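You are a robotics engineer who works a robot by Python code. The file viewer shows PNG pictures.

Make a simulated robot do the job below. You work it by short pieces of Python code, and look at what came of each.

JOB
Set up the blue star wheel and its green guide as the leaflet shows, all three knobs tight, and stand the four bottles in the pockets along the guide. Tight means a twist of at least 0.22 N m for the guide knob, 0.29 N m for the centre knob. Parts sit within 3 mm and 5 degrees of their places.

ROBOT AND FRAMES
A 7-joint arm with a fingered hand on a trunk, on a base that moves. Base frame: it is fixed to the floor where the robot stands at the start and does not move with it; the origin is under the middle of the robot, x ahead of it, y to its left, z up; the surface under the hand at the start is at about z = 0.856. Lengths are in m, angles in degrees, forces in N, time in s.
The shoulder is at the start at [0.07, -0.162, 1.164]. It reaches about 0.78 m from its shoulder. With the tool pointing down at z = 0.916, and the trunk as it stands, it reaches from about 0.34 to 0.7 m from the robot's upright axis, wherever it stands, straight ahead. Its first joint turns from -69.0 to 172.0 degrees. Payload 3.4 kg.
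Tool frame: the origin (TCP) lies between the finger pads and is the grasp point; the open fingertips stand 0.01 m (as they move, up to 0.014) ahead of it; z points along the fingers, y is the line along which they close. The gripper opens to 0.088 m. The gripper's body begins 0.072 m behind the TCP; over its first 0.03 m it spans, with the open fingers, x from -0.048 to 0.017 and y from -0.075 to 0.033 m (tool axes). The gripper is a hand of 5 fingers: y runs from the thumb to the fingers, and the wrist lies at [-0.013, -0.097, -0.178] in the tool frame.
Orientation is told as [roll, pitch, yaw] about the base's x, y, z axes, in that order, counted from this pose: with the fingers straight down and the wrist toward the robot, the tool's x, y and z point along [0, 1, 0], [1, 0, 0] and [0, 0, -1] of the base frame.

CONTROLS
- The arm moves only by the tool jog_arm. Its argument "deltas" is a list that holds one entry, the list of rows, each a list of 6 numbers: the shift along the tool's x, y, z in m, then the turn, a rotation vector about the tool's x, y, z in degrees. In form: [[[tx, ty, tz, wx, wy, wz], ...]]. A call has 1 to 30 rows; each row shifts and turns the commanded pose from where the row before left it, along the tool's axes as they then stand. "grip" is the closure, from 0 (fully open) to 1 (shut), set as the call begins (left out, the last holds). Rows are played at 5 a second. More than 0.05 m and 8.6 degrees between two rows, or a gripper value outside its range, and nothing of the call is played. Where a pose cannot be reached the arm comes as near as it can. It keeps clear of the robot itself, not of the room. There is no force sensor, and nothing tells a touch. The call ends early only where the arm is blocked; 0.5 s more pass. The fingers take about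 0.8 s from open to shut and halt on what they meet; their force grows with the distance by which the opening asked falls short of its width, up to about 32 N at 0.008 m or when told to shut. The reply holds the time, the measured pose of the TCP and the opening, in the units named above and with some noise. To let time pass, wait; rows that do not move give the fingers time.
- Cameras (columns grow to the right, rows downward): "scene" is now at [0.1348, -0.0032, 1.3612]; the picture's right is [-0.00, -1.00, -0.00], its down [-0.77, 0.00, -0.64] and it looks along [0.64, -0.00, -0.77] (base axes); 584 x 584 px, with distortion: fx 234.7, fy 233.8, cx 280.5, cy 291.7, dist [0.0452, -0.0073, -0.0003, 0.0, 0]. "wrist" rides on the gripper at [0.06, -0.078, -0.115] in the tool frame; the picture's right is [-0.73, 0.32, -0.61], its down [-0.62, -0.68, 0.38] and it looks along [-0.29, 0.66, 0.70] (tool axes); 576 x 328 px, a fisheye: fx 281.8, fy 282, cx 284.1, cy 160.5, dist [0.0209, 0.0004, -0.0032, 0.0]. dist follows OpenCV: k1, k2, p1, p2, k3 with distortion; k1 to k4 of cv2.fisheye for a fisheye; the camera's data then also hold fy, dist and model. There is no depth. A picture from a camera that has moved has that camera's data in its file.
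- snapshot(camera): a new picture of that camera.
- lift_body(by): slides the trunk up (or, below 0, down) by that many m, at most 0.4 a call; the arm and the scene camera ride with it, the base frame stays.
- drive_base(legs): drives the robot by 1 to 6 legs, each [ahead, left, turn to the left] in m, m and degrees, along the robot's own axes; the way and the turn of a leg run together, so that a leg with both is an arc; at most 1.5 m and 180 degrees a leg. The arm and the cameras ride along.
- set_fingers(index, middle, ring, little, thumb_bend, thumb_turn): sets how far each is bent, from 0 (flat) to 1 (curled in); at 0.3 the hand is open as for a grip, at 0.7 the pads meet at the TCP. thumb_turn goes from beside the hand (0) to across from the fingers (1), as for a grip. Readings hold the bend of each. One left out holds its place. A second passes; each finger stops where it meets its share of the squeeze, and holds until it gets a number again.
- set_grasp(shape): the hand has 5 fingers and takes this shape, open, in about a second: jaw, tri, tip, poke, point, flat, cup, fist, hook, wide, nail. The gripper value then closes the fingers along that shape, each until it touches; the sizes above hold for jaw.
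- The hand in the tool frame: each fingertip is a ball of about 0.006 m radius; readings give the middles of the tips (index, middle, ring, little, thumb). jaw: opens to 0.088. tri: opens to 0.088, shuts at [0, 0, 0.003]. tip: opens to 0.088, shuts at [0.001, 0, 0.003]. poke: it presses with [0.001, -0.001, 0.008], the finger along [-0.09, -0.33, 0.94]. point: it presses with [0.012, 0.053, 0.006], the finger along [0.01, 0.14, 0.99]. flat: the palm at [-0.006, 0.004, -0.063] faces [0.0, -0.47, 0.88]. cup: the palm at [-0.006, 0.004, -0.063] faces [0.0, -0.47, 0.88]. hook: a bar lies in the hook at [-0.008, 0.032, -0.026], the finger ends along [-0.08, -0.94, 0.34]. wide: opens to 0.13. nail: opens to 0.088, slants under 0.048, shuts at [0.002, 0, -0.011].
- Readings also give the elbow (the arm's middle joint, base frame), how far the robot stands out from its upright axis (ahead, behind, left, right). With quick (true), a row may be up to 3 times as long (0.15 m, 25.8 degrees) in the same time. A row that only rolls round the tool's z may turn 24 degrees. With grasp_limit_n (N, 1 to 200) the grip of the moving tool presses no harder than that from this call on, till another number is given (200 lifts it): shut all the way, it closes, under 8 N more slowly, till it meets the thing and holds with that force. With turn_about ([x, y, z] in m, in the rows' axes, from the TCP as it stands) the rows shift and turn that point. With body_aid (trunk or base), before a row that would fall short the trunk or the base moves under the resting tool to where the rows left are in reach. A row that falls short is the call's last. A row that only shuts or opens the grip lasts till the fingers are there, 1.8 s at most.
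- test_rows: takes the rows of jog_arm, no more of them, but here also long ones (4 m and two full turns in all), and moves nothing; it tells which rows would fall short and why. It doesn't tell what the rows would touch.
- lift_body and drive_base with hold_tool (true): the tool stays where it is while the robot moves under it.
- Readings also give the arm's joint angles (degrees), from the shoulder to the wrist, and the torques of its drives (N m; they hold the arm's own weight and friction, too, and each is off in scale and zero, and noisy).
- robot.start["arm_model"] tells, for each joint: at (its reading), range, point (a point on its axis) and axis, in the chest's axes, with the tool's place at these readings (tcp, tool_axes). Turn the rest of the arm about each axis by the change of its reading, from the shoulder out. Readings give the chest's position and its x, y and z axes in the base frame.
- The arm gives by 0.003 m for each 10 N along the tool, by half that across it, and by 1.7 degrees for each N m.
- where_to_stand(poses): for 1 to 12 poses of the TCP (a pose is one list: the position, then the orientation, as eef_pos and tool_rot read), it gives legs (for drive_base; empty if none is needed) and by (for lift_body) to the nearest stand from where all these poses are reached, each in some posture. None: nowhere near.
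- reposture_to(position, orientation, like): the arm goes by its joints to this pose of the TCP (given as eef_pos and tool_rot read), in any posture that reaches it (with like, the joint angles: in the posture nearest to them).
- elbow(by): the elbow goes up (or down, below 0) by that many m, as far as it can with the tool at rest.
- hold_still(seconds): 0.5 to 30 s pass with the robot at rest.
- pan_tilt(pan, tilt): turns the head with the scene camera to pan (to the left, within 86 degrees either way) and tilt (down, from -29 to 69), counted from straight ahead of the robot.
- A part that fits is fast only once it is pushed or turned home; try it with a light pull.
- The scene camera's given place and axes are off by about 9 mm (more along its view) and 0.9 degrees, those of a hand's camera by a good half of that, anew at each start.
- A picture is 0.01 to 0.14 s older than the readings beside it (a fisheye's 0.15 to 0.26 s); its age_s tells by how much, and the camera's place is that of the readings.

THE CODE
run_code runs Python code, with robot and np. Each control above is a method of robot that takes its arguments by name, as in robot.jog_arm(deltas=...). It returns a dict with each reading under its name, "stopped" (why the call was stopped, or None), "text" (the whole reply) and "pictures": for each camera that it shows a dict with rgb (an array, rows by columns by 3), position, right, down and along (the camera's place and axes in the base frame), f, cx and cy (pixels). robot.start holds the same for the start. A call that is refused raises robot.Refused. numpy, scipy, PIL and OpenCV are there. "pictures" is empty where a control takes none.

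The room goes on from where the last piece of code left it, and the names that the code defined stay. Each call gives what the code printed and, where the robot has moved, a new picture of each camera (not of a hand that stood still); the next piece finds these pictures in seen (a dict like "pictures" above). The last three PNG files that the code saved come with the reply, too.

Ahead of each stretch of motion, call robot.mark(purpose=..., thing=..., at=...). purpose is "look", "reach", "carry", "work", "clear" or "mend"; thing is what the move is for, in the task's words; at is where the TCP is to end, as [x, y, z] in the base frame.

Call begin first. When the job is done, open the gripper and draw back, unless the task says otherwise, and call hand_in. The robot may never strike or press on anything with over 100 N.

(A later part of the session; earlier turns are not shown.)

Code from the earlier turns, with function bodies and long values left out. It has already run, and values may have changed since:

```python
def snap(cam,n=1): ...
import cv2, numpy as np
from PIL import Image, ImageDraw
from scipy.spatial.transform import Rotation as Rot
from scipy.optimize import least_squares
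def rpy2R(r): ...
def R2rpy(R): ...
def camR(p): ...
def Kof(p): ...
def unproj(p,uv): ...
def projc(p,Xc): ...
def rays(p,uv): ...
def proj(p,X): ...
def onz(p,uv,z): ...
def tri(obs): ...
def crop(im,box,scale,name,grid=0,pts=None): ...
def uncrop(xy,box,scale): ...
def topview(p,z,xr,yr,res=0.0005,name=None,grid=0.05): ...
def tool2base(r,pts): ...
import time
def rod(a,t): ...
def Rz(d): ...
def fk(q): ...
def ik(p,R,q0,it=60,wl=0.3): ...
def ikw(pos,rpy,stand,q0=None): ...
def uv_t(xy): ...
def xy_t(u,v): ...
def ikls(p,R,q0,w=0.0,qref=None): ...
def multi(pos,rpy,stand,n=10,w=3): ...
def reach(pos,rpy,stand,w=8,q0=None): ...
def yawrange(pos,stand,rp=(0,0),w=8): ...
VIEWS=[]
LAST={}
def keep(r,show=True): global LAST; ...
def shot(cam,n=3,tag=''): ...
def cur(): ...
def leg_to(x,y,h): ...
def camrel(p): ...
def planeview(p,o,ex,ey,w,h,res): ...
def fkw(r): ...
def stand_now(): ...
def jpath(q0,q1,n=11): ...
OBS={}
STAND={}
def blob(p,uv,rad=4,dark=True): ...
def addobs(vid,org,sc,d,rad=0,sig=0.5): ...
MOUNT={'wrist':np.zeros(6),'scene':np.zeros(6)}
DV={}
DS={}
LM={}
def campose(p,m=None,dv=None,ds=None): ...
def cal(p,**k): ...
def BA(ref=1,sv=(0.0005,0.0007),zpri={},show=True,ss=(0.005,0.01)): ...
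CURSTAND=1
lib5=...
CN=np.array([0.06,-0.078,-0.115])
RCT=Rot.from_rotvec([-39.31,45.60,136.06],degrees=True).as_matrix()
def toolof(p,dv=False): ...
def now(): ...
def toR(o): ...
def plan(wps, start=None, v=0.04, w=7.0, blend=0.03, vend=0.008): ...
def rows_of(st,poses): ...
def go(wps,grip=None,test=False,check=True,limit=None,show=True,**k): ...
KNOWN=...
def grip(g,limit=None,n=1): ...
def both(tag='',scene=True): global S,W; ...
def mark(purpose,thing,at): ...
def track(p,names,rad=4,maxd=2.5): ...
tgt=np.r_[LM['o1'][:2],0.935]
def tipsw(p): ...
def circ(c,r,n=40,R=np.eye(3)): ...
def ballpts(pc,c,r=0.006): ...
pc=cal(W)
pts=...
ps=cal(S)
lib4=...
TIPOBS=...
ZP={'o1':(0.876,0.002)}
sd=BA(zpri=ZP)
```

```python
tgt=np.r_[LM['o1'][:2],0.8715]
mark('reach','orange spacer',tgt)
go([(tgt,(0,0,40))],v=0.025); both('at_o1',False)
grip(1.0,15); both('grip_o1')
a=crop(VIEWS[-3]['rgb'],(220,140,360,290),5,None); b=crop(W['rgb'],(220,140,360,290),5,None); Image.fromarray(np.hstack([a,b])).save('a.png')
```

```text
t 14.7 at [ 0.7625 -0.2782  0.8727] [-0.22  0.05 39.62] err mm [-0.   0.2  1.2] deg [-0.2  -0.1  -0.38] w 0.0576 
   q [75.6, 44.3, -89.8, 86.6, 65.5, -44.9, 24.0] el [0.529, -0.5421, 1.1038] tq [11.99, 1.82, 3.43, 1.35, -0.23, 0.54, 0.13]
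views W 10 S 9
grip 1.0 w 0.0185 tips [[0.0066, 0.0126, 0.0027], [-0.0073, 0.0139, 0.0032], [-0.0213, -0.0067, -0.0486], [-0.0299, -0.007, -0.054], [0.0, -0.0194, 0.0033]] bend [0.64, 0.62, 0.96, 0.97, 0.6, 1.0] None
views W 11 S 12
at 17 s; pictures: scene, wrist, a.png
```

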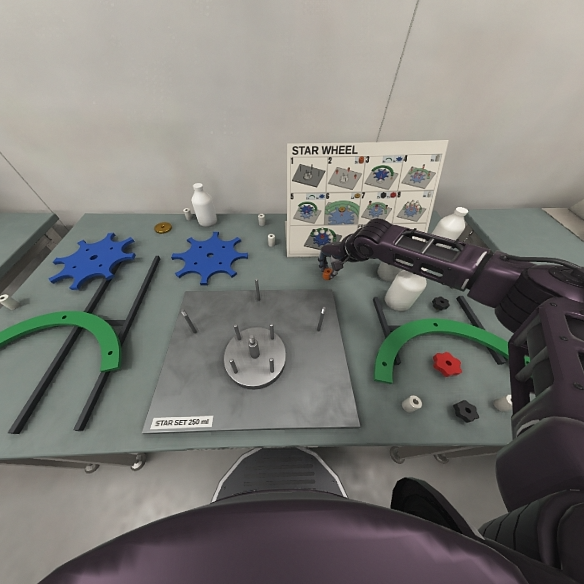

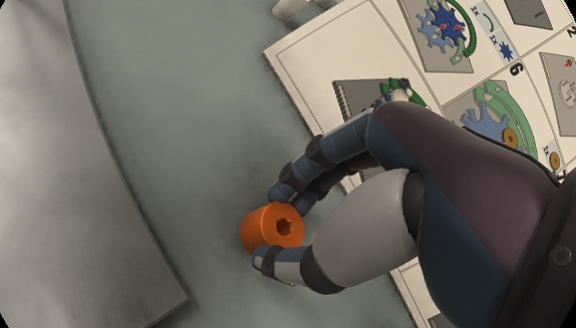

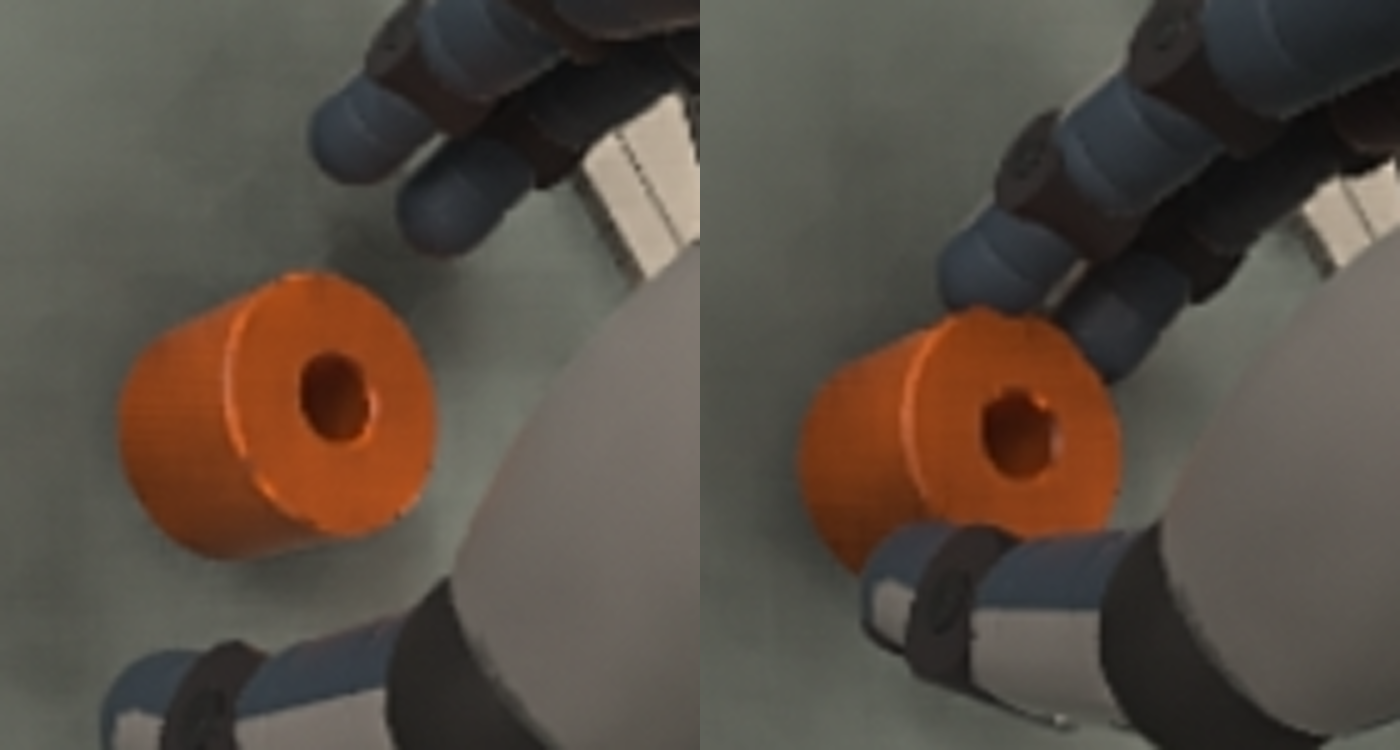

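```python
lib6=r'''
from scipy.ndimage import map_coordinates, gaussian_filter1d
def edges(p,uv,nrm,rng=3.0,thr=6,feat=None,sign=0):
    im=p['rgb'].astype(np.float32) if feat is None else feat(p['rgb'].astype(np.float32))
    if im.ndim==2: im=im[...,None]
    s=np.arange(-rng-1.5,rng+1.501,0.25); tg=np.c_[-nrm[:,1],nrm[:,0]]
    prof=0
    for o in (-0.7,0,0.7):
        X=uv[:,0,None]+nrm[:,0,None]*s+o*tg[:,0,None]; Y=uv[:,1,None]+nrm[:,1,None]*s+o*tg[:,1,None]
        prof=prof+np.stack([map_coordinates(im[...,c],[Y,X],order=1,mode='nearest') for c in range(im.shape[2])],-1)/3
    G=gaussian_filter1d(prof,2.0,axis=1,order=1)*4
    g=np.linalg.norm(G,axis=2) if sign==0 else sign*G[...,0]
    g2=g*np.exp(-0.5*(s/(1.3*rng))**2); g2[:,np.abs(s)>rng]=-1
    k=g2.argmax(1); i=np.arange(len(k)); a,b,c=g[i,k-1],g[i,k],g[i,k+1]
    den=a-2*b+c; off=np.where(den<-1e-6,0.5*(a-c)/np.where(den<-1e-6,den,-1),0)
    H,Wd=im.shape[:2]
    ok=(b>thr)&(b>=a)&(b>=c)&(uv[:,0]>4)&(uv[:,0]<Wd-5)&(uv[:,1]>4)&(uv[:,1]<H-5)
    return uv+nrm*(s[k]+np.clip(off,-1,1)*0.25)[:,None],ok,b
def efit(model,x0,views,prior=None,its=(4,3,2,1.5),thr=6,mask=None,feat=None,sign=0,sig=0.3,scale=1e-3):
    # model(x,j,view)->(points,tangents,visible) ; view may be replaced by model returning a 4th item
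    x=np.array(x0,float)
    def pr(x,j,p):
        m=model(x,j,p); return m[0],m[1],m[2],(m[3] if len(m)>3 else p)
    for rng in its:
        D=[]
        for j,p in enumerate(views):
            P,Tn,vis,q=pr(x,j,p); uv=proj(q,P); t=proj(q,P+1e-4*Tn)-uv; t/=np.linalg.norm(t,axis=1)[:,None]+1e-12
            n=np.c_[t[:,1],-t[:,0]]; e,ok,st=edges(p,uv,n,rng,thr,feat,sign); ok&=vis
            if mask is not None:
                mk=mask[j] if isinstance(mask,list) else mask
                if mk is not None: ok&=~mk[np.clip(uv[:,1].round().astype(int),0,mk.shape[0]-1),np.clip(uv[:,0].round().astype(int),0,mk.shape[1]-1)]
            D.append((e,n,ok))
        def f(x):
            o=[]
            for j,p in enumerate(views):
                P,Tn,vis,q=pr(x,j,p); e,n,ok=D[j]; o.append(((proj(q,P[ok])-e[ok])*n[ok]).sum(1)/sig)
            if prior is not None: o.append(prior(x))
            return np.concatenate(o)
        r=least_squares(f,x,loss='cauchy',f_scale=1.5,x_scale=scale,diff_step=None); x=r.x
    n=sum(d[2].sum() for d in D); res=r.fun[:n]*sig
    sd=np.sqrt(np.diag(np.linalg.pinv(r.jac.T@r.jac)))
    return x,dict(n=int(n),med=float(np.median(np.abs(res))) if n else None,inl=float((np.abs(res)<0.6).mean()) if n else 0,sd=sd,D=D)
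def tiltR(a,b,c=0): return Rot.from_rotvec([a,b,0]).as_matrix()@rod([0,0,1],c)
def ring(c,r,R,n=48):
    a=np.linspace(0,2*np.pi,n,endpoint=False); u=np.c_[np.cos(a),np.sin(a),0*a]@R.T; t=np.c_[-np.sin(a),np.cos(a),0*a]@R.T
    return c+r*u,t,u
def sil(c0,ax,r,cam,s):
    d=c0-cam; d=d-ax*(d@ax); L=np.linalg.norm(d); d=d/L; w=np.cross(ax,d); k=min(r/L,0.99)
    P=[c0+r*(sg*w*np.sqrt(1-k*k)-d*k)+np.outer(s,ax) for sg in (1,-1)]
    return np.vstack(P),np.vstack([np.tile(ax*sg,(len(s),1)) for sg in (1,-1)])
def tube(top,R,ro,h,ri,cam,cham=0.0005):
    ax=R[:,2]; P1,T1,u=ring(top-ax*cham,ro,R); v1=((cam-P1)*u).sum(1)<0
    P0,T0,_=ring(top-ax*cham,ro-cham*0.5,R); 
    P2,T2,u2=ring(top-ax*(h-cham),ro,R); v2=((cam-P2)*u2).sum(1)>0
    P3,T3,_=ring(top,ri,R,24); P4,T4=sil(top,ax,ro,cam,-np.linspace(0.1,0.9,10)*h)
    return np.vstack([P1,P2,P3,P4,P0]),np.vstack([T1,T2,T3,T4,T0]),np.r_[v1,v2,np.ones(24+20,bool),~v1]
def drawfit(p,P,vis,box,sc,name=None,D=None):
    c=crop(p['rgb'],box,sc,None,pts=proj(p,P[vis]))
    if D is not None:
        for u,v in D[0][D[2]]: cv2.circle(c,(int((u-max(int(box[0]),0)+.5)*sc),int((v-max(int(box[1]),0)+.5)*sc)),1,(0,255,255),-1)
    if name: Image.fromarray(c).save(name)
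    return c
def polymask(polys,shape=(328,576)):
    m=np.zeros(shape,np.uint8)
    for q in polys: cv2.fillPoly(m,[np.array(q).round().astype(np.int32)],1)
    return m>0
def tcam(p):
    # the wrist picture with its camera given in a level frame fixed to the tool (tool axes)
    t,Rt=toolof(p,True); c,R=campose(p); q=dict(p); q['position']=Rt.T@(c-t); q['right'],q['down'],q['along']=(Rt.T@R).T; return q
'''
open('lib6.py','w').write(lib6); exec(lib6)
vs=[cal(VIEWS[i]) for i in (6,8,10)]
def m(x,j,p): return tube(x[:3]+(x[6:9] if j==2 else 0),np.eye(3),x[3],x[4],x[5],p['position'])
x,info=efit(m,np.r_[LM['o1'],0.014,0.02,0.0045,0,0,0],vs,prior=lambda x:x[6:9]/0.0005)
print(x,info['n'],info['med'],info['inl'],info['sd']*1000)
ims=[]
for j,p in enumerate(vs[1:],1):
    P,Tn,vis=m(x,j,p); c=proj(p,x[:3])[0]; ims.append(drawfit(p,P,vis,(c[0]-50,c[1]-40,c[0]+35,c[1]+40),7,D=info['D'][j]))
OR=x[3:6].copy()
q=tcam(VIEWS[11]); FL=np.diag([1,-1,-1.])
THUMB=polymask([[(250,262),(258,243),(330,240),(330,300),(250,300)]])
def mh(x,j,p): return tube(x[:3],tiltR(x[3],x[4])@FL,*OR,p['position'])
xh,ih=efit(mh,[0,-0.003,-0.003,0,0],[q],mask=THUMB,prior=lambda x:np.r_[x[3:5]/0.1],its=(5,3,2,1.5))
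print(xh[:3],np.degrees(xh[3:]),ih['n'],ih['med'],ih['inl'],ih['sd']*1000)
t,Rt=toolof(VIEWS[10]); print('before grip, tool frame',Rt.T@(x[:3]+x[6:9]-t))
P,Tn,vis=mh(xh,0,q); c=proj(q,xh[:3])[0]; ims.append(drawfit(q,P,vis,(c[0]-50,c[1]-40,c[0]+35,c[1]+40),7,D=ih['D'][0]))
Image.fromarray(np.hstack([i[:553,:588] for i in ims])).save('a.png')
```

```text
[ 0.7629 -0.2785  0.8753  0.0139  0.021   0.0045 -0.0012 -0.0002  0.0008] 264 0.14027104127829165 0.9772727272727273 [0.7303 0.0431 1.2671 0.0961 0.1798 0.0526 0.2513 0.0572 0.6117]
[ 0.0003 -0.0054 -0.0028] [ 0.097  -0.4257] 69 0.10296085948717955 0.9855072463768116 [0.1222 0.1581 0.2589 5.049  3.7965]
before grip, tool frame [ 0.0002 -0.001  -0.0034]
at 17 s; pictures: a.png
```

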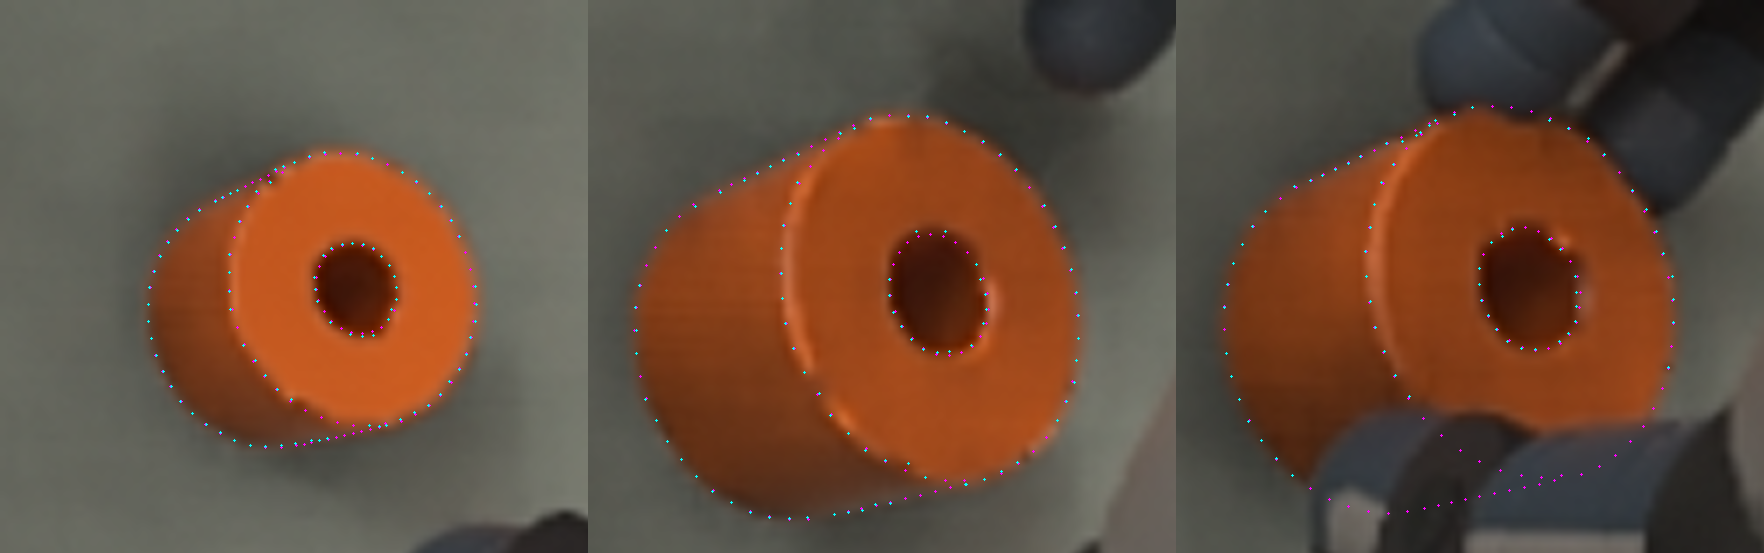

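```python
def pose_for(local,world,R): return np.asarray(world)-toR(R)@np.asarray(local)
bot=xh[:3]+[0,0,OR[1]]
p0,_=now(); Rg=rpy2R((0,0,55))
tgt=pose_for(bot,LM['pL']+[0,0,0.02],Rg)
mark('carry','orange spacer',tgt)
go([(p0+[0,0,0.06],(0,0,40)),([0.70,-0.21,1.005],(0,0,44)),(tgt,Rg)]); both('hover_pL')
crop(W['rgb'],(0,0,400,328),3,'a.png',grid=20,pts=proj(cal(W),np.array(list(LM.values()))))
crop(S['rgb'],(140,240,300,400),6,'b.png',grid=20,pts=proj(cal(S),np.array(list(LM.values()))))
```

```text
t 20.2 at [0.5066 0.0144 0.9966] [ 0.19 -0.02 54.8 ] err mm [-0.   0.6  1.2] deg [ 0.13  0.14 -0.2 ] w 0.0162 
   q [96.3, 1.2, -94.0, 104.7, 60.7, -68.9, 69.9] el [0.5493, -0.3138, 1.1947] tq [10.88, 0.92, 3.51, 0.0, -0.55, 0.38, 0.05]
views W 13 S 14
at 20 s; pictures: scene, wrist, a.png, b.png
```

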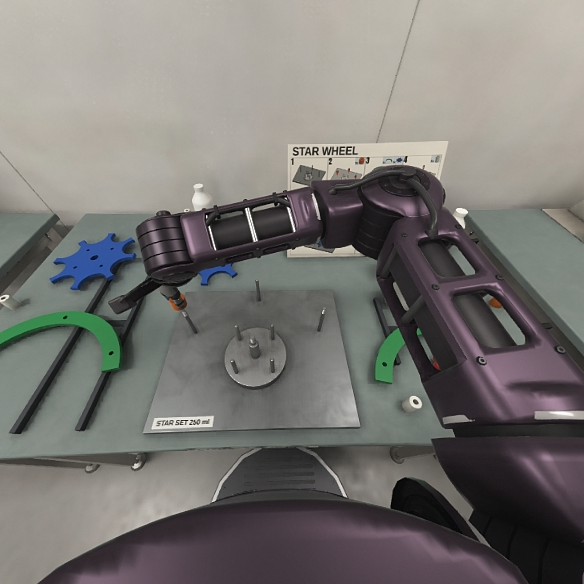

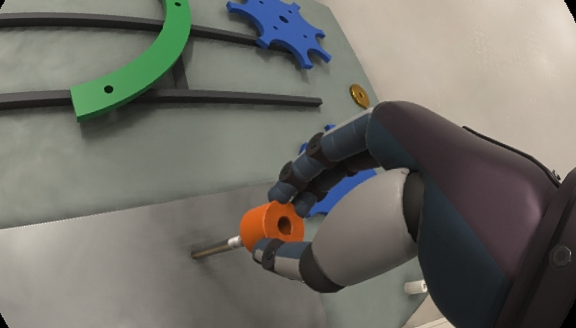

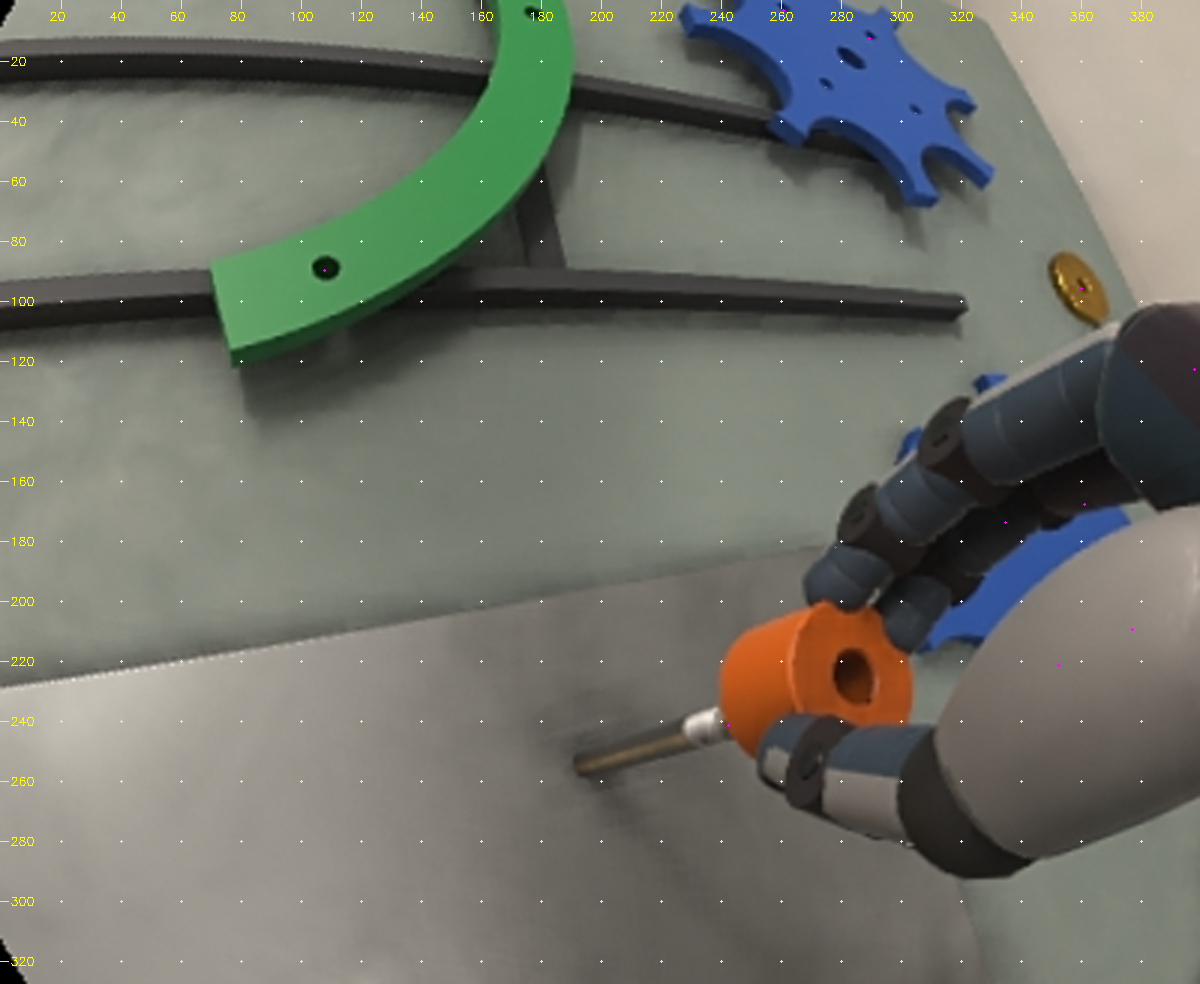

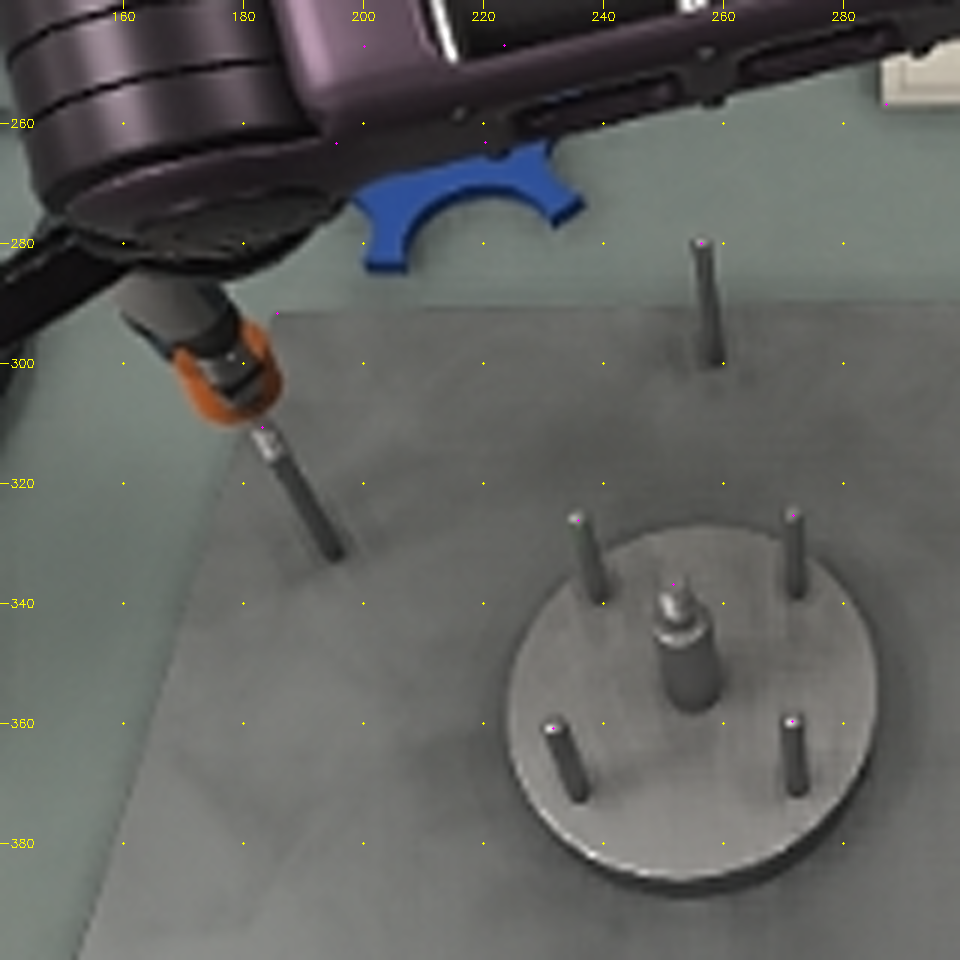

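```python
track(VIEWS[13],['gLR','wh2b','wh2c','wh2d'])
addobs(13,(0,0),3,dict(washer=(1081,286)))
track(VIEWS[14],['gLM','gLR','wh2a','wh2b','wh2c','wh2d','w1'])
lib7=r'''
# fixture: cx,cy,yaw,zplate,hubR,hubH,postRad,postAng,postr,pinRad,pinr,shaftr
FX=np.array([0.4697,-0.1475,np.radians(13.3),0.864,0.068,0.021,0.161,np.radians(65),0.004,0.0515,0.004,0.01])
def fxpts(F):
    c=F[:2]; e=lambda a:np.array([np.cos(F[2]+a),np.sin(F[2]+a)])
    d={'pL':c+F[6]*e(F[7]),'pM':c+F[6]*e(0),'pR':c+F[6]*e(-F[7]),'hub':c.copy()}
    for k,a in (('pin1',45),('pin2',-45),('pin3',-135),('pin4',135)): d[k]=c+F[9]*e(np.radians(a))
    return d
EZ=np.array([0,0,1.]); I3=np.eye(3)
def fxmodel(F,cam,parts=None):
    d=fxpts(F); Ps=[];Ts=[];Vs=[]
    for k,xy in d.items():
        if parts is not None and k not in parts: continue
        z0=F[3] if k in('pL','pM','pR') else F[3]+F[5]; r=F[8] if k in('pL','pM','pR') else F[11] if k=='hub' else F[10]
        h=0.07 if k in('pL','pM','pR') else 0.048
        c0=np.r_[xy,z0]; P,T=sil(c0,EZ,r,cam,np.linspace(0.004,h,12)); Ps+=[P];Ts+=[T];Vs+=[np.ones(len(P),bool)]
        P,T,u=ring(c0,r,I3,12); w=cam-P; w[:,2]=0; Ps+=[P];Ts+=[T];Vs+=[(w*u).sum(1)>0.5*np.linalg.norm(w,axis=1)]
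    if parts is None or 'disc' in parts:
        P,T,u=ring(np.r_[F[:2],F[3]+F[5]],F[4],I3,72); Ps+=[P];Ts+=[T];Vs+=[np.ones(len(P),bool)]
    return np.vstack(Ps),np.vstack(Ts),np.concatenate(Vs)
def handmask(p):
    return polymask([[(225,328),(228,298),(252,240),(238,215),(262,185),(275,160),(300,130),(365,100),(400,95),(576,160),(576,328)]])
EV={}
def BA2(ref=1,sv=(0.0004,0.0006),zpri={},its=(2,1.5),fixm=False,show=True,ss=(0.005,0.01)):
    global FX
    vids=sorted({v for v,k in OBS}|set(EV)); names=sorted(k for k in {k for v,k in OBS} if sum(1 for v in vids if (v,k) in OBS)>=2)
    sts=sorted({STAND[v] for v in vids}-{ref})
    for k in names:
        if k not in LM: LM[k]=tri([(cal(VIEWS[v]),OBS[(v,k)][0]) for v in vids if (v,k) in OBS])[0]
    x=np.r_[MOUNT['wrist'],MOUNT['scene'],np.ravel([DV.get(v,np.zeros(6)) for v in vids]),np.ravel([DS.get(s,np.zeros(3)) for s in sts]),np.ravel([LM[k] for k in names]),FX]
    i1=12+6*len(vids); i2=i1+3*len(sts); i3=i2+3*len(names); ni={k:i for i,k in enumerate(names)}
    per={v:[k for k in names if (v,k) in OBS] for v in vids}
    def idx(v):
        s=STAND[v]; return np.r_[np.arange(6)+(0 if VIEWS[v]['cam']=='wrist' else 6),12+6*vids.index(v)+np.arange(6),[] if s==ref else i1+3*sts.index(s)+np.arange(3)].astype(int)
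    def cp(x,v,m0=False):
        i=idx(v); return campose(VIEWS[v],np.zeros(6) if m0 else x[i[:6]],x[i[6:12]],x[i[12:]] if len(i)>12 else np.zeros(3))
    for rng in its:
        B=[]
        sg=np.r_[[0.004]*3,[0.008]*3,[0.01]*3,[0.015]*3,np.tile(np.repeat(sv,3),len(vids)),np.tile([ss[0],ss[0],ss[1]],len(sts))]
        for v in vids:
            ks=per[v]
            if ks:
                li=np.array([i2+3*ni[k]+np.arange(3) for k in ks]); uv=np.array([OBS[(v,k)][0] for k in ks]); w=np.array([OBS[(v,k)][1] for k in ks])[:,None]
                def f(x,v=v,li=li,uv=uv,w=w):
                    c,R=cp(x,v); return ((projc(VIEWS[v],(x[li]-c)@R)-uv)/w).ravel()
                B.append((f,np.r_[idx(v),li.ravel()],('pt',v)))
            if v in EV:
                p=VIEWS[v]; c,R=cp(x,v); P,T,vis=fxmodel(x[i3:],c,EV[v]); uv=projc(p,(P-c)@R); t=projc(p,(P+1e-4*T-c)@R)-uv; t/=np.linalg.norm(t,axis=1)[:,None]
                n=np.c_[t[:,1],-t[:,0]]; e,ok,st=edges(p,uv,n,rng,7); ok&=vis
                if p['cam']=='wrist': ok&=~handmask(p)[np.clip(uv[:,1].astype(int),0,327),np.clip(uv[:,0].astype(int),0,575)]
                def f(x,v=v,e=e[ok],n=n[ok],ok=ok):
                    c,R=cp(x,v); return ((projc(VIEWS[v],(fxmodel(x[i3:],c,EV[v])[0][ok]-c)@R)-e)*n).sum(1)/0.5
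                if ok.sum(): B.append((f,np.r_[idx(v),i3+np.arange(len(FX))],('ed',v)))
        for (v,wv,i),(uv,s_) in TIPOBS.items():
            def f(x,v=v,wv=wv,i=i,uv=uv,s_=s_):
                c,R=cp(x,v); cw,Rw=cp(x,wv,True); X=cw+Rw@RCT.T@(np.array(VIEWS[wv]['r']['fingertips'][i])-CN)
                return (projc(VIEWS[v],(X-c)@R)[0]-uv)/s_
            B.append((f,np.unique(np.r_[idx(v),idx(wv)]),('tip',v)))
        for k,(z,s_) in zpri.items(): B.append((lambda x,j=i2+3*ni[k]+2,z=z,s_=s_:np.array([(x[j]-z)/s_]),np.array([i2+3*ni[k]+2]),('z',k)))
        for it in range(4):
            H=np.eye(len(x))*1e-2; g=np.zeros(len(x)); H[np.arange(i2),np.arange(i2)]+=1/sg**2; g[:i2]+=x[:i2]/sg**2; rep={}
            for f,ii,tag in B:
                r=f(x); J=np.empty((len(r),len(ii)))
                for a,j in enumerate(ii):
                    y=x.copy(); y[j]+=1e-6; J[:,a]=(f(y)-r)/1e-6
                w=1/(1+(r/(1.0 if tag[0]=='ed' else 2.5))**2); H[np.ix_(ii,ii)]+=J.T@(J*w[:,None]); g[ii]+=J.T@(w*r); rep[tag]=(len(r),round(float(np.median(np.abs(r))),2))
            x=x-np.linalg.solve(H,g)
    sd=np.sqrt(np.diag(np.linalg.inv(H)))
    MOUNT['wrist']=x[:6]; MOUNT['scene']=x[6:12]; FX=x[i3:]
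    for j,v in enumerate(vids): DV[v]=x[12+6*j:18+6*j]
    for j,s in enumerate(sts): DS[s]=x[i1+3*j:][:3]
    for k in names: LM[k]=x[i2+3*ni[k]:][:3]
    if show:
        u=np.r_[[1000]*3,[57.3]*3]
        print('wrist',(x[:6]*u).round(2),'+-',(sd[:6]*u).round(2)); print('scene',(x[6:12]*u).round(2),'+-',(sd[6:12]*u).round(2))
        print('stands',{s:(DS[s]*[1000,1000,57.3]).round(2) for s in sts})
        for v in vids: print(v,VIEWS[v]['cam'],rep.get(('pt',v)),rep.get(('ed',v)),(DV[v]*u).round(2))
        print('FX',FX,np.degrees(FX[[2,7]]),(sd[i3:]*1000).round(2))
def showfx(p,box,sc,name=None,parts=None):
    q=cal(p); P,T,vis=fxmodel(FX,q['position'],parts); return drawfit(q,P,vis,box,sc,name)
'''
open('lib7.py','w').write(lib7); exec(lib7)
sd=BA(zpri=ZP,show=False)
c=np.mean([LM['pin%d'%i][:2] for i in (1,2,3,4)],0); FX[:2]=c; print(c,[(np.linalg.norm(LM[k][:2]-c).round(4),np.degrees(np.arctan2(*(LM[k][:2]-c)[::-1])).round(1)) for k in ('pL','pM','pR','pin1','pin2','pin3','pin4')])
EV.update({0:None,1:None,4:['pM','pR'],5:None,6:['pL','pM','pin1','pin2','disc'],8:['pM'],9:None,13:['pL'],14:None})
t=time.time(); BA2(zpri=ZP,its=(3,2,1.5)); print(time.time()-t)
showfx(VIEWS[0],(0,50,210,240),5,'a.png'); showfx(VIEWS[14],(160,270,340,400),6,'b.png')
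a=showfx(VIEWS[6],(0,0,140,280),4); b=showfx(VIEWS[13],(170,150,310,290),8); Image.fromarray(np.hstack([a,b])).save('c.png')
```

```text
gLR [107.6  89.7] [ 0.6 -0.8]
wh2b [274.7  28.8] [ 0.1 -1.5]
wh2c [304.6  37.3] [ 0.1 -1.2]
wh2d [289.5  12.5] [ 0.2 -1.2]
gLM [ 64.6 317.2] [ 0.1 -0.1]
gLR [110.6 353. ] [-0.  -0.1]
wh2a [ 74.8 267. ] [-0.1 -0. ]
wh2b [100.6 265.4] [ 0.1 -0. ]
wh2c [111.6 248.3] [-0.1 -0. ]
wh2d [ 87.4 249.8] [ 0. -0.]
w1 [415.2 401.7] [-0.1 -0.2]
[ 0.4703 -0.1472] [(np.float64(0.1611), np.float64(78.0)), (np.float64(0.1618), np.float64(13.2)), (np.float64(0.1618), np.float64(-51.7)), (np.float64(0.052), np.float64(58.1)), (np.float64(0.0519), np.float64(-31.8)), (np.float64(0.052), np.float64(-122.0)), (np.float64(0.0518), np.float64(148.2))]
wrist [ 0.36 -3.37  5.1  -0.3  -0.41 -0.1 ] +- [0.54 0.6  1.39 0.09 0.06 0.07]
scene [ 4.23  4.48 -4.81 -0.77  0.85  0.88] +- [0.72 0.94 1.19 0.08 0.07 0.07]
stands {0: array([-0.18, -1.63,  0.  ])}
0 wrist (44, 0.45) (265, 0.2) [-0.19 -0.29 -0.13 -0.01  0.03  0.02]
1 scene (82, 0.19) (252, 0.21) [ 0.19  0.28  0.05  0.01 -0.01 -0.  ]
4 wrist (32, 0.15) (55, 0.17) [ 0.27  0.2   0.06  0.   -0.02  0.02]
5 scene (86, 0.24) (261, 0.15) [-0.02 -0.08  0.03 -0.    0.    0.  ]
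6 wrist (30, 0.35) (121, 0.17) [ 0.01  0.25 -0.06  0.02 -0.01 -0.01]
8 wrist (10, 0.39) (16, 0.28) [-0.1  -0.21  0.54  0.    0.    0.  ]
9 scene (28, 0.15) (279, 0.17) [-0.01 -0.1  -0.04 -0.01  0.   -0.01]
13 wrist (10, 0.38) (22, 0.23) [-0.05  0.09 -0.36 -0.01  0.01 -0.03]
14 scene (14, 0.09) (268, 0.19) [-0.1  -0.13 -0.04  0.    0.    0.  ]
FX [ 0.4717 -0.147   0.2288  0.8648  0.0654  0.0215  0.1616  1.1337  0.0039  0.0518  0.0039  0.0099] [13.1077 64.9554] [1.02 0.56 1.38 1.3  0.11 0.38 0.24 0.68 0.04 0.1  0.04 0.09]
9.34118127822876
at 20 s; pictures: a.png, b.png, c.png
```

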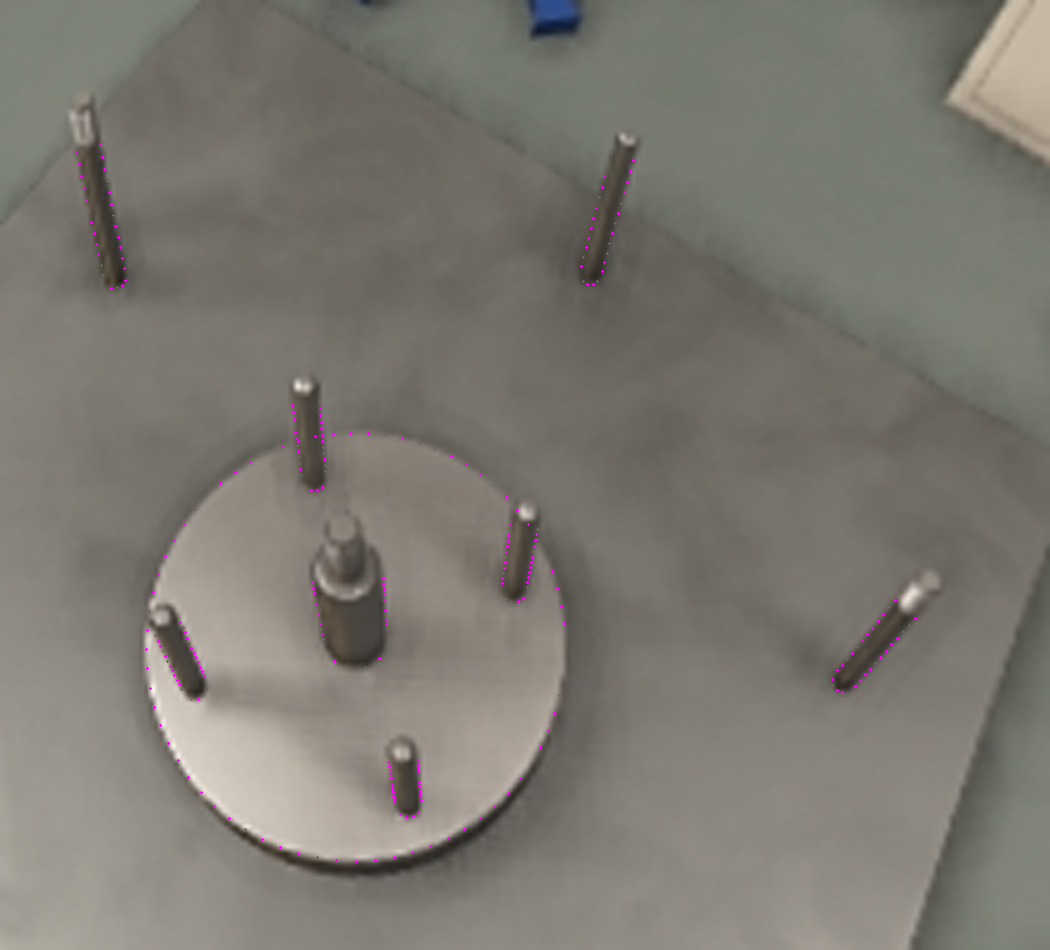

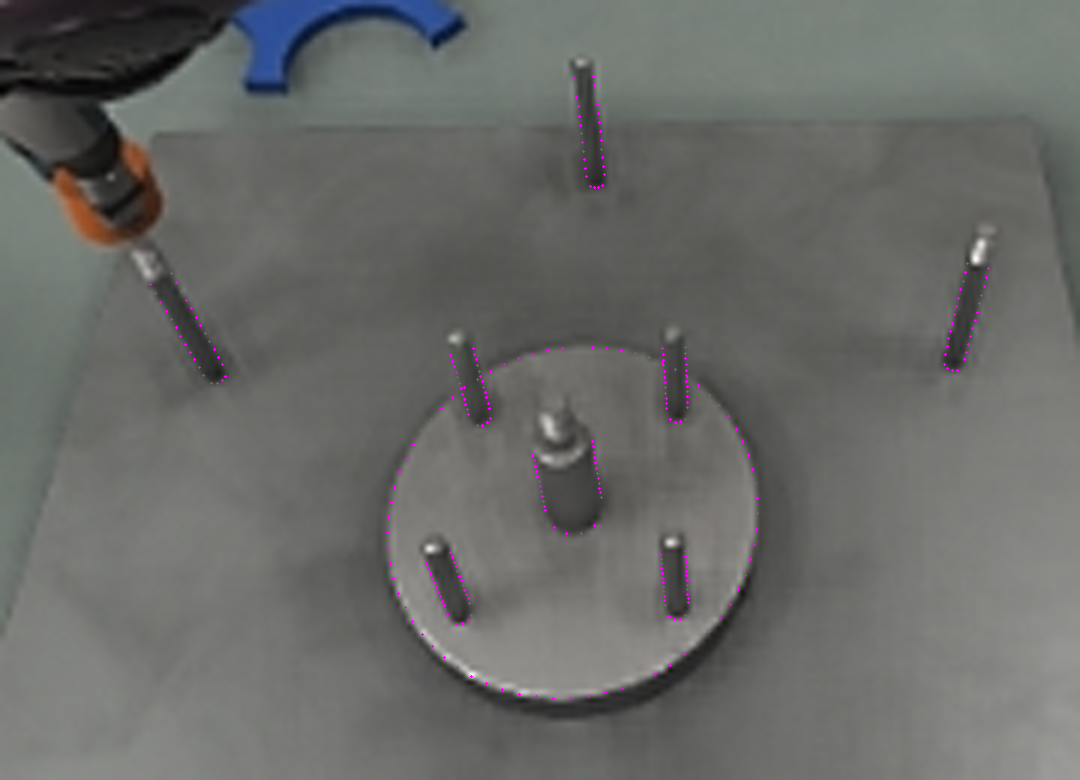

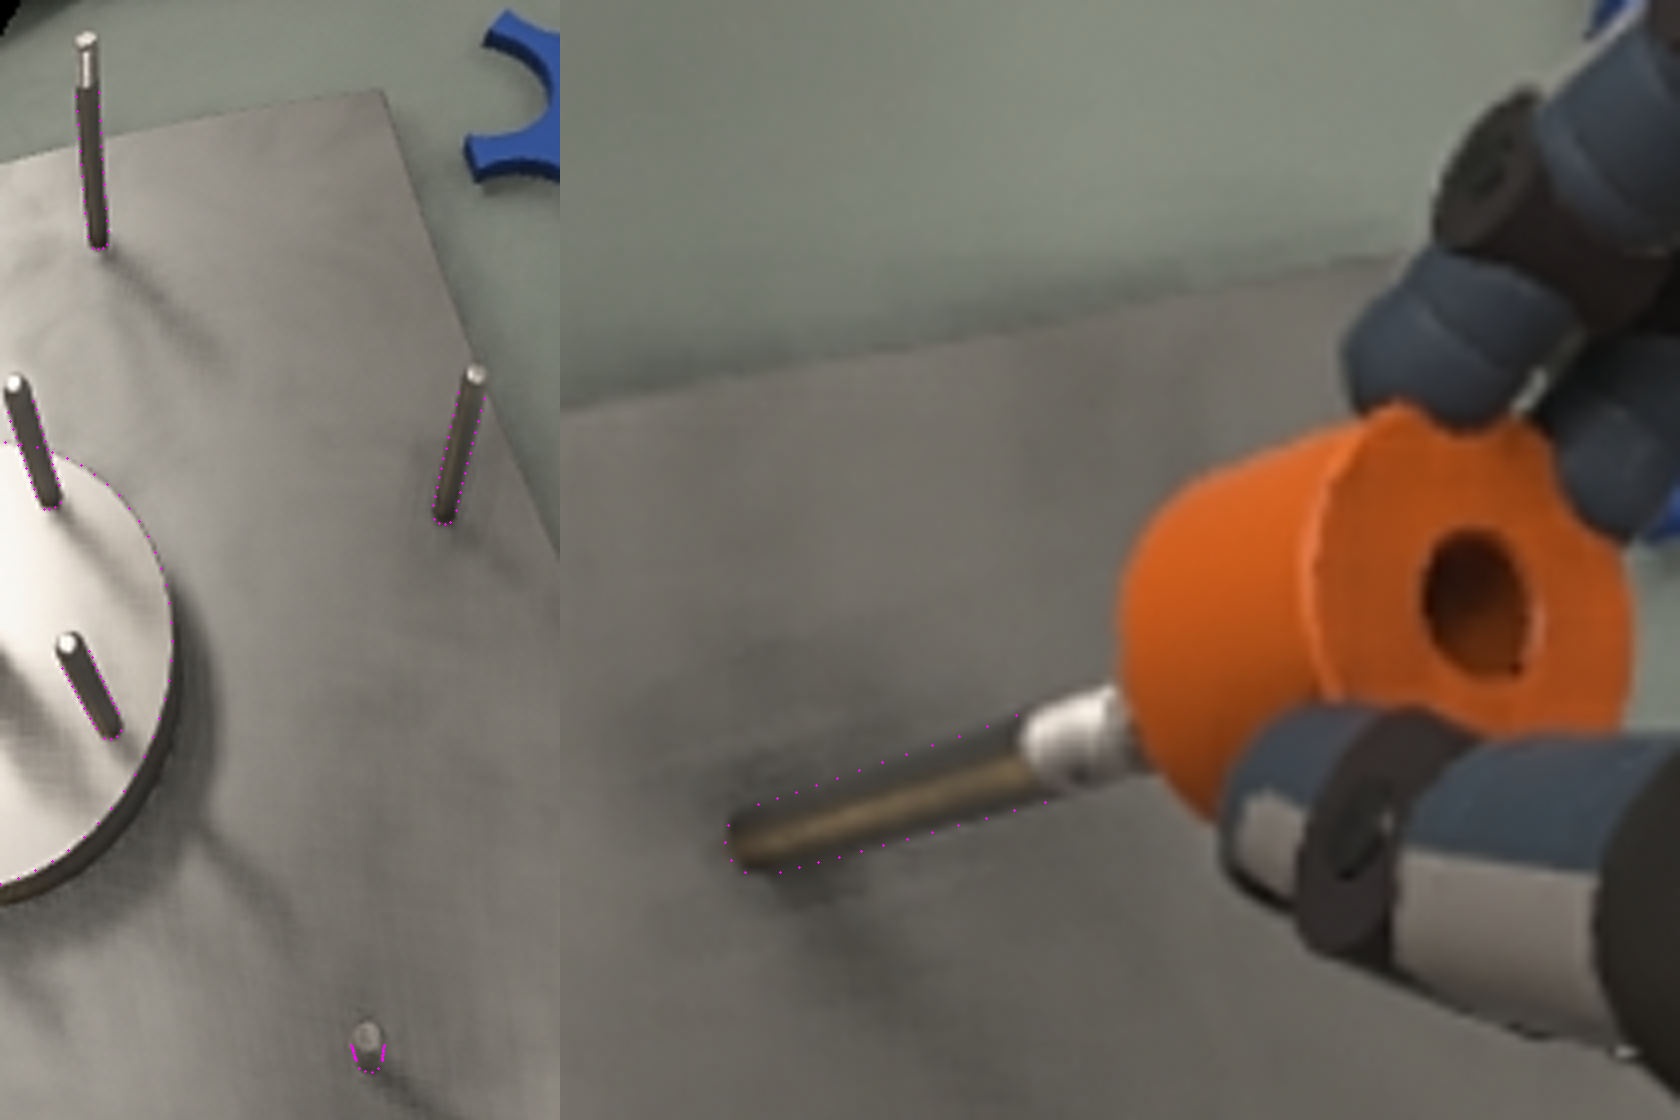

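```python
grip(1.0,6,n=2); both('hover_pL2')
def inhand_tube(Wv,dims,x0,mask,Sv=None,show='a.png',its=(5,3,2,1.5),tp=0.1):
    q=tcam(Wv)
    def mh(x,j,p): return tube(x[:3],tiltR(x[3],x[4])@FL,*dims,p['position'])
    xh,ih=efit(mh,x0,[q],mask=mask,prior=lambda x:np.r_[x[3:5]/tp],its=its)
    print('in hand',xh[:3],np.degrees(xh[3:]).round(2),ih['n'],round(ih['med'],2),round(ih['inl'],2),(ih['sd'][:3]*1000).round(2))
    P,Tn,vis=mh(xh,0,q); c=proj(q,xh[:3])[0]; im=drawfit(q,P,vis,(c[0]-70,c[1]-45,c[0]+40,c[1]+55),7,None,D=ih['D'][0])
    if Sv is not None:
        t,Rt=toolof(Wv,True); ps=cal(Sv); top=t+Rt@xh[:3]; P,Tn,vis=tube(top,Rt@tiltR(xh[3],xh[4])@FL,*dims,ps['position']); c=proj(ps,top)[0].round()
        P2,_,v2=fxmodel(FX,ps['position'])
        im2=drawfit(ps,np.vstack([P,P2]),np.r_[vis,v2],(c[0]-25,c[1]-15,c[0]+25,c[1]+35),14)
        h=min(len(im),len(im2)); im=np.hstack([im[:h],im2[:h]])
    if show: Image.fromarray(im).save(show)
    return xh
# re-fit the spacer's size with the new mount
vs=[cal(VIEWS[i]) for i in (6,8,10)]
x,info=efit(m,np.r_[LM['o1'],OR,0,0,0],vs,prior=lambda x:x[6:9]/0.0004); OR=x[3:6].copy(); print(x)
THUMB=polymask([[(250,262),(254,238),(330,236),(330,300),(250,300)],[(262,185),(268,204),(294,208),(303,221),(330,215),(330,150)]])
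xh=inhand_tube(W,OR,xh,THUMB,S)
EV[W['id']]=['pL']; EV[S['id']]=None; track(W,['gLR','wh2b','wh2c','wh2d']); BA2(zpri=ZP,show=False)
def held(Wv,xh,h):
    t,Rt=toolof(Wv,True); Rs=Rt@tiltR(xh[3],xh[4])@FL; top=t+Rt@xh[:3]; return top,top-Rs[:,2]*h,Rs[:,2]
top,b,ax=held(W,xh,OR[1]); print(top,b,ax,fxpts(FX)['pL'],DV[W['id']]*1000)
```

```text
grip 1.0 w 0.0172 tips [[0.0073, 0.0116, 0.0027], [-0.007, 0.0145, 0.0033], [-0.021, -0.0026, -0.0545], [-0.0309, -0.0048, -0.0594], [0.0001, -0.0191, 0.0022]] bend [0.64, 0.62, 1.0, 1.0, 0.6, 1.0] None
views W 15 S 16
[ 0.7632 -0.2783  0.8755  0.0139  0.0209  0.0045 -0.0008 -0.0001  0.0002]
in hand [-0.0006 -0.0037 -0.0025] [0.84 0.8 ] 45 0.09 1.0 [0.19 0.23 0.4 ]
gLR [108.1  89.2] [-0.3 -0.6]
wh2b [274.9  27.9] [-0.4 -0.5]
wh2c [304.7  36.5] [-0.4 -0.5]
wh2d [289.6  11.7] [-0.3 -0.4]
[0.5052 0.0107 0.9991] [0.5048 0.0107 0.9782] [0.0223 0.0016 0.9998] [0.5049 0.0113] [ 0.2151 -0.2433 -0.0617 -0.1823 -0.1109 -0.2581]
at 21 s; pictures: scene, wrist, a.png
```

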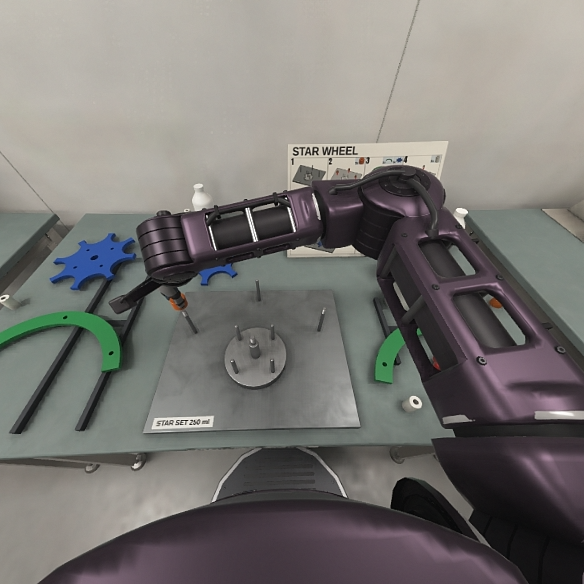

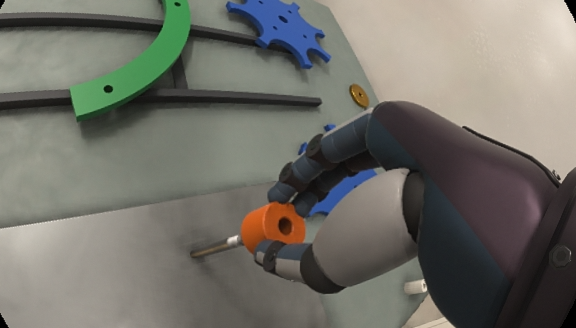

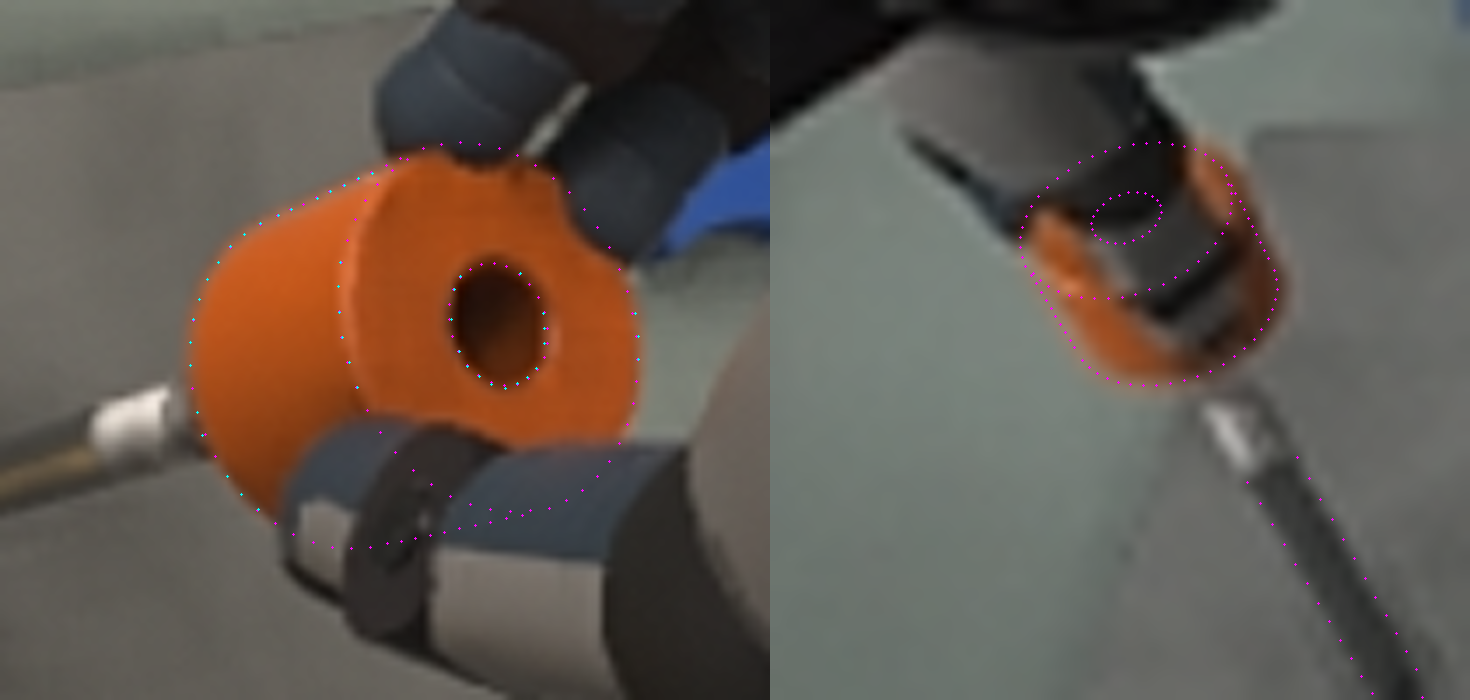

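```python
def tcam2(p,Wv):
    t,Rt=toolof(Wv,True); c,R=campose(p); q=dict(p); q['position']=Rt.T@(c-t); q['right'],q['down'],q['along']=(Rt.T@R).T; return q
def joint_tube(Wv,Sv,dims,x0,mask,smask=None,feat=None,freescale=0.01):
    qs=[tcam(Wv),tcam2(Sv,Wv)]
    def mh(x,j,p):
        if j==0: return tube(x[:3],tiltR(x[3],x[4])@FL,*(np.array(dims)*(1+x[5])),p['position'])
        P,T,v=tube(x[:3]+[0,0,-x[6]*0],tiltR(x[3],x[4])@FL,dims[0]*(1+x[5])+x[6],dims[1]*(1+x[5]),dims[2],p['position']); v[96:120]=False; v[140:]=False
        return P,T,v
    xh,ih=efit(mh,np.r_[x0[:5],0,0],qs,mask=[mask,smask],prior=lambda x:np.r_[x[3:5]/0.05,x[5]/freescale,x[6]/0.0005],its=(2,1.5,1.2))
    print('joint',xh[:3],np.degrees(xh[3:5]).round(2),xh[5:],[d[2].sum() for d in ih['D']],round(ih['med'],2),(ih['sd'][:3]*1000).round(2))
    P,T,v=mh(xh,1,qs[1]); c=proj(qs[1],xh[:3])[0].round(); drawfit(qs[1],P,v,(c[0]-25,c[1]-15,c[0]+25,c[1]+35),14,'b.png',D=ih['D'][1])
    return xh
sm=polymask([[(150,290),(169,299),(175,298),(180,293),(175,275),(150,275)]],(584,584))
xj=joint_tube(W,S,OR,xh,THUMB,sm)
print(held(W,xj,OR[1]))
```

```text
joint [-0.0013 -0.0029 -0.0012] [0.88 0.85] [ 0.0101 -0.0003] [np.int64(41), np.int64(41)] 0.08 [0.14 0.18 0.29]
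(array([0.5063, 0.0109, 0.9978]), array([0.5058, 0.0109, 0.9769]), array([0.0235, 0.0017, 0.9997]))
at 21 s; pictures: b.png
```

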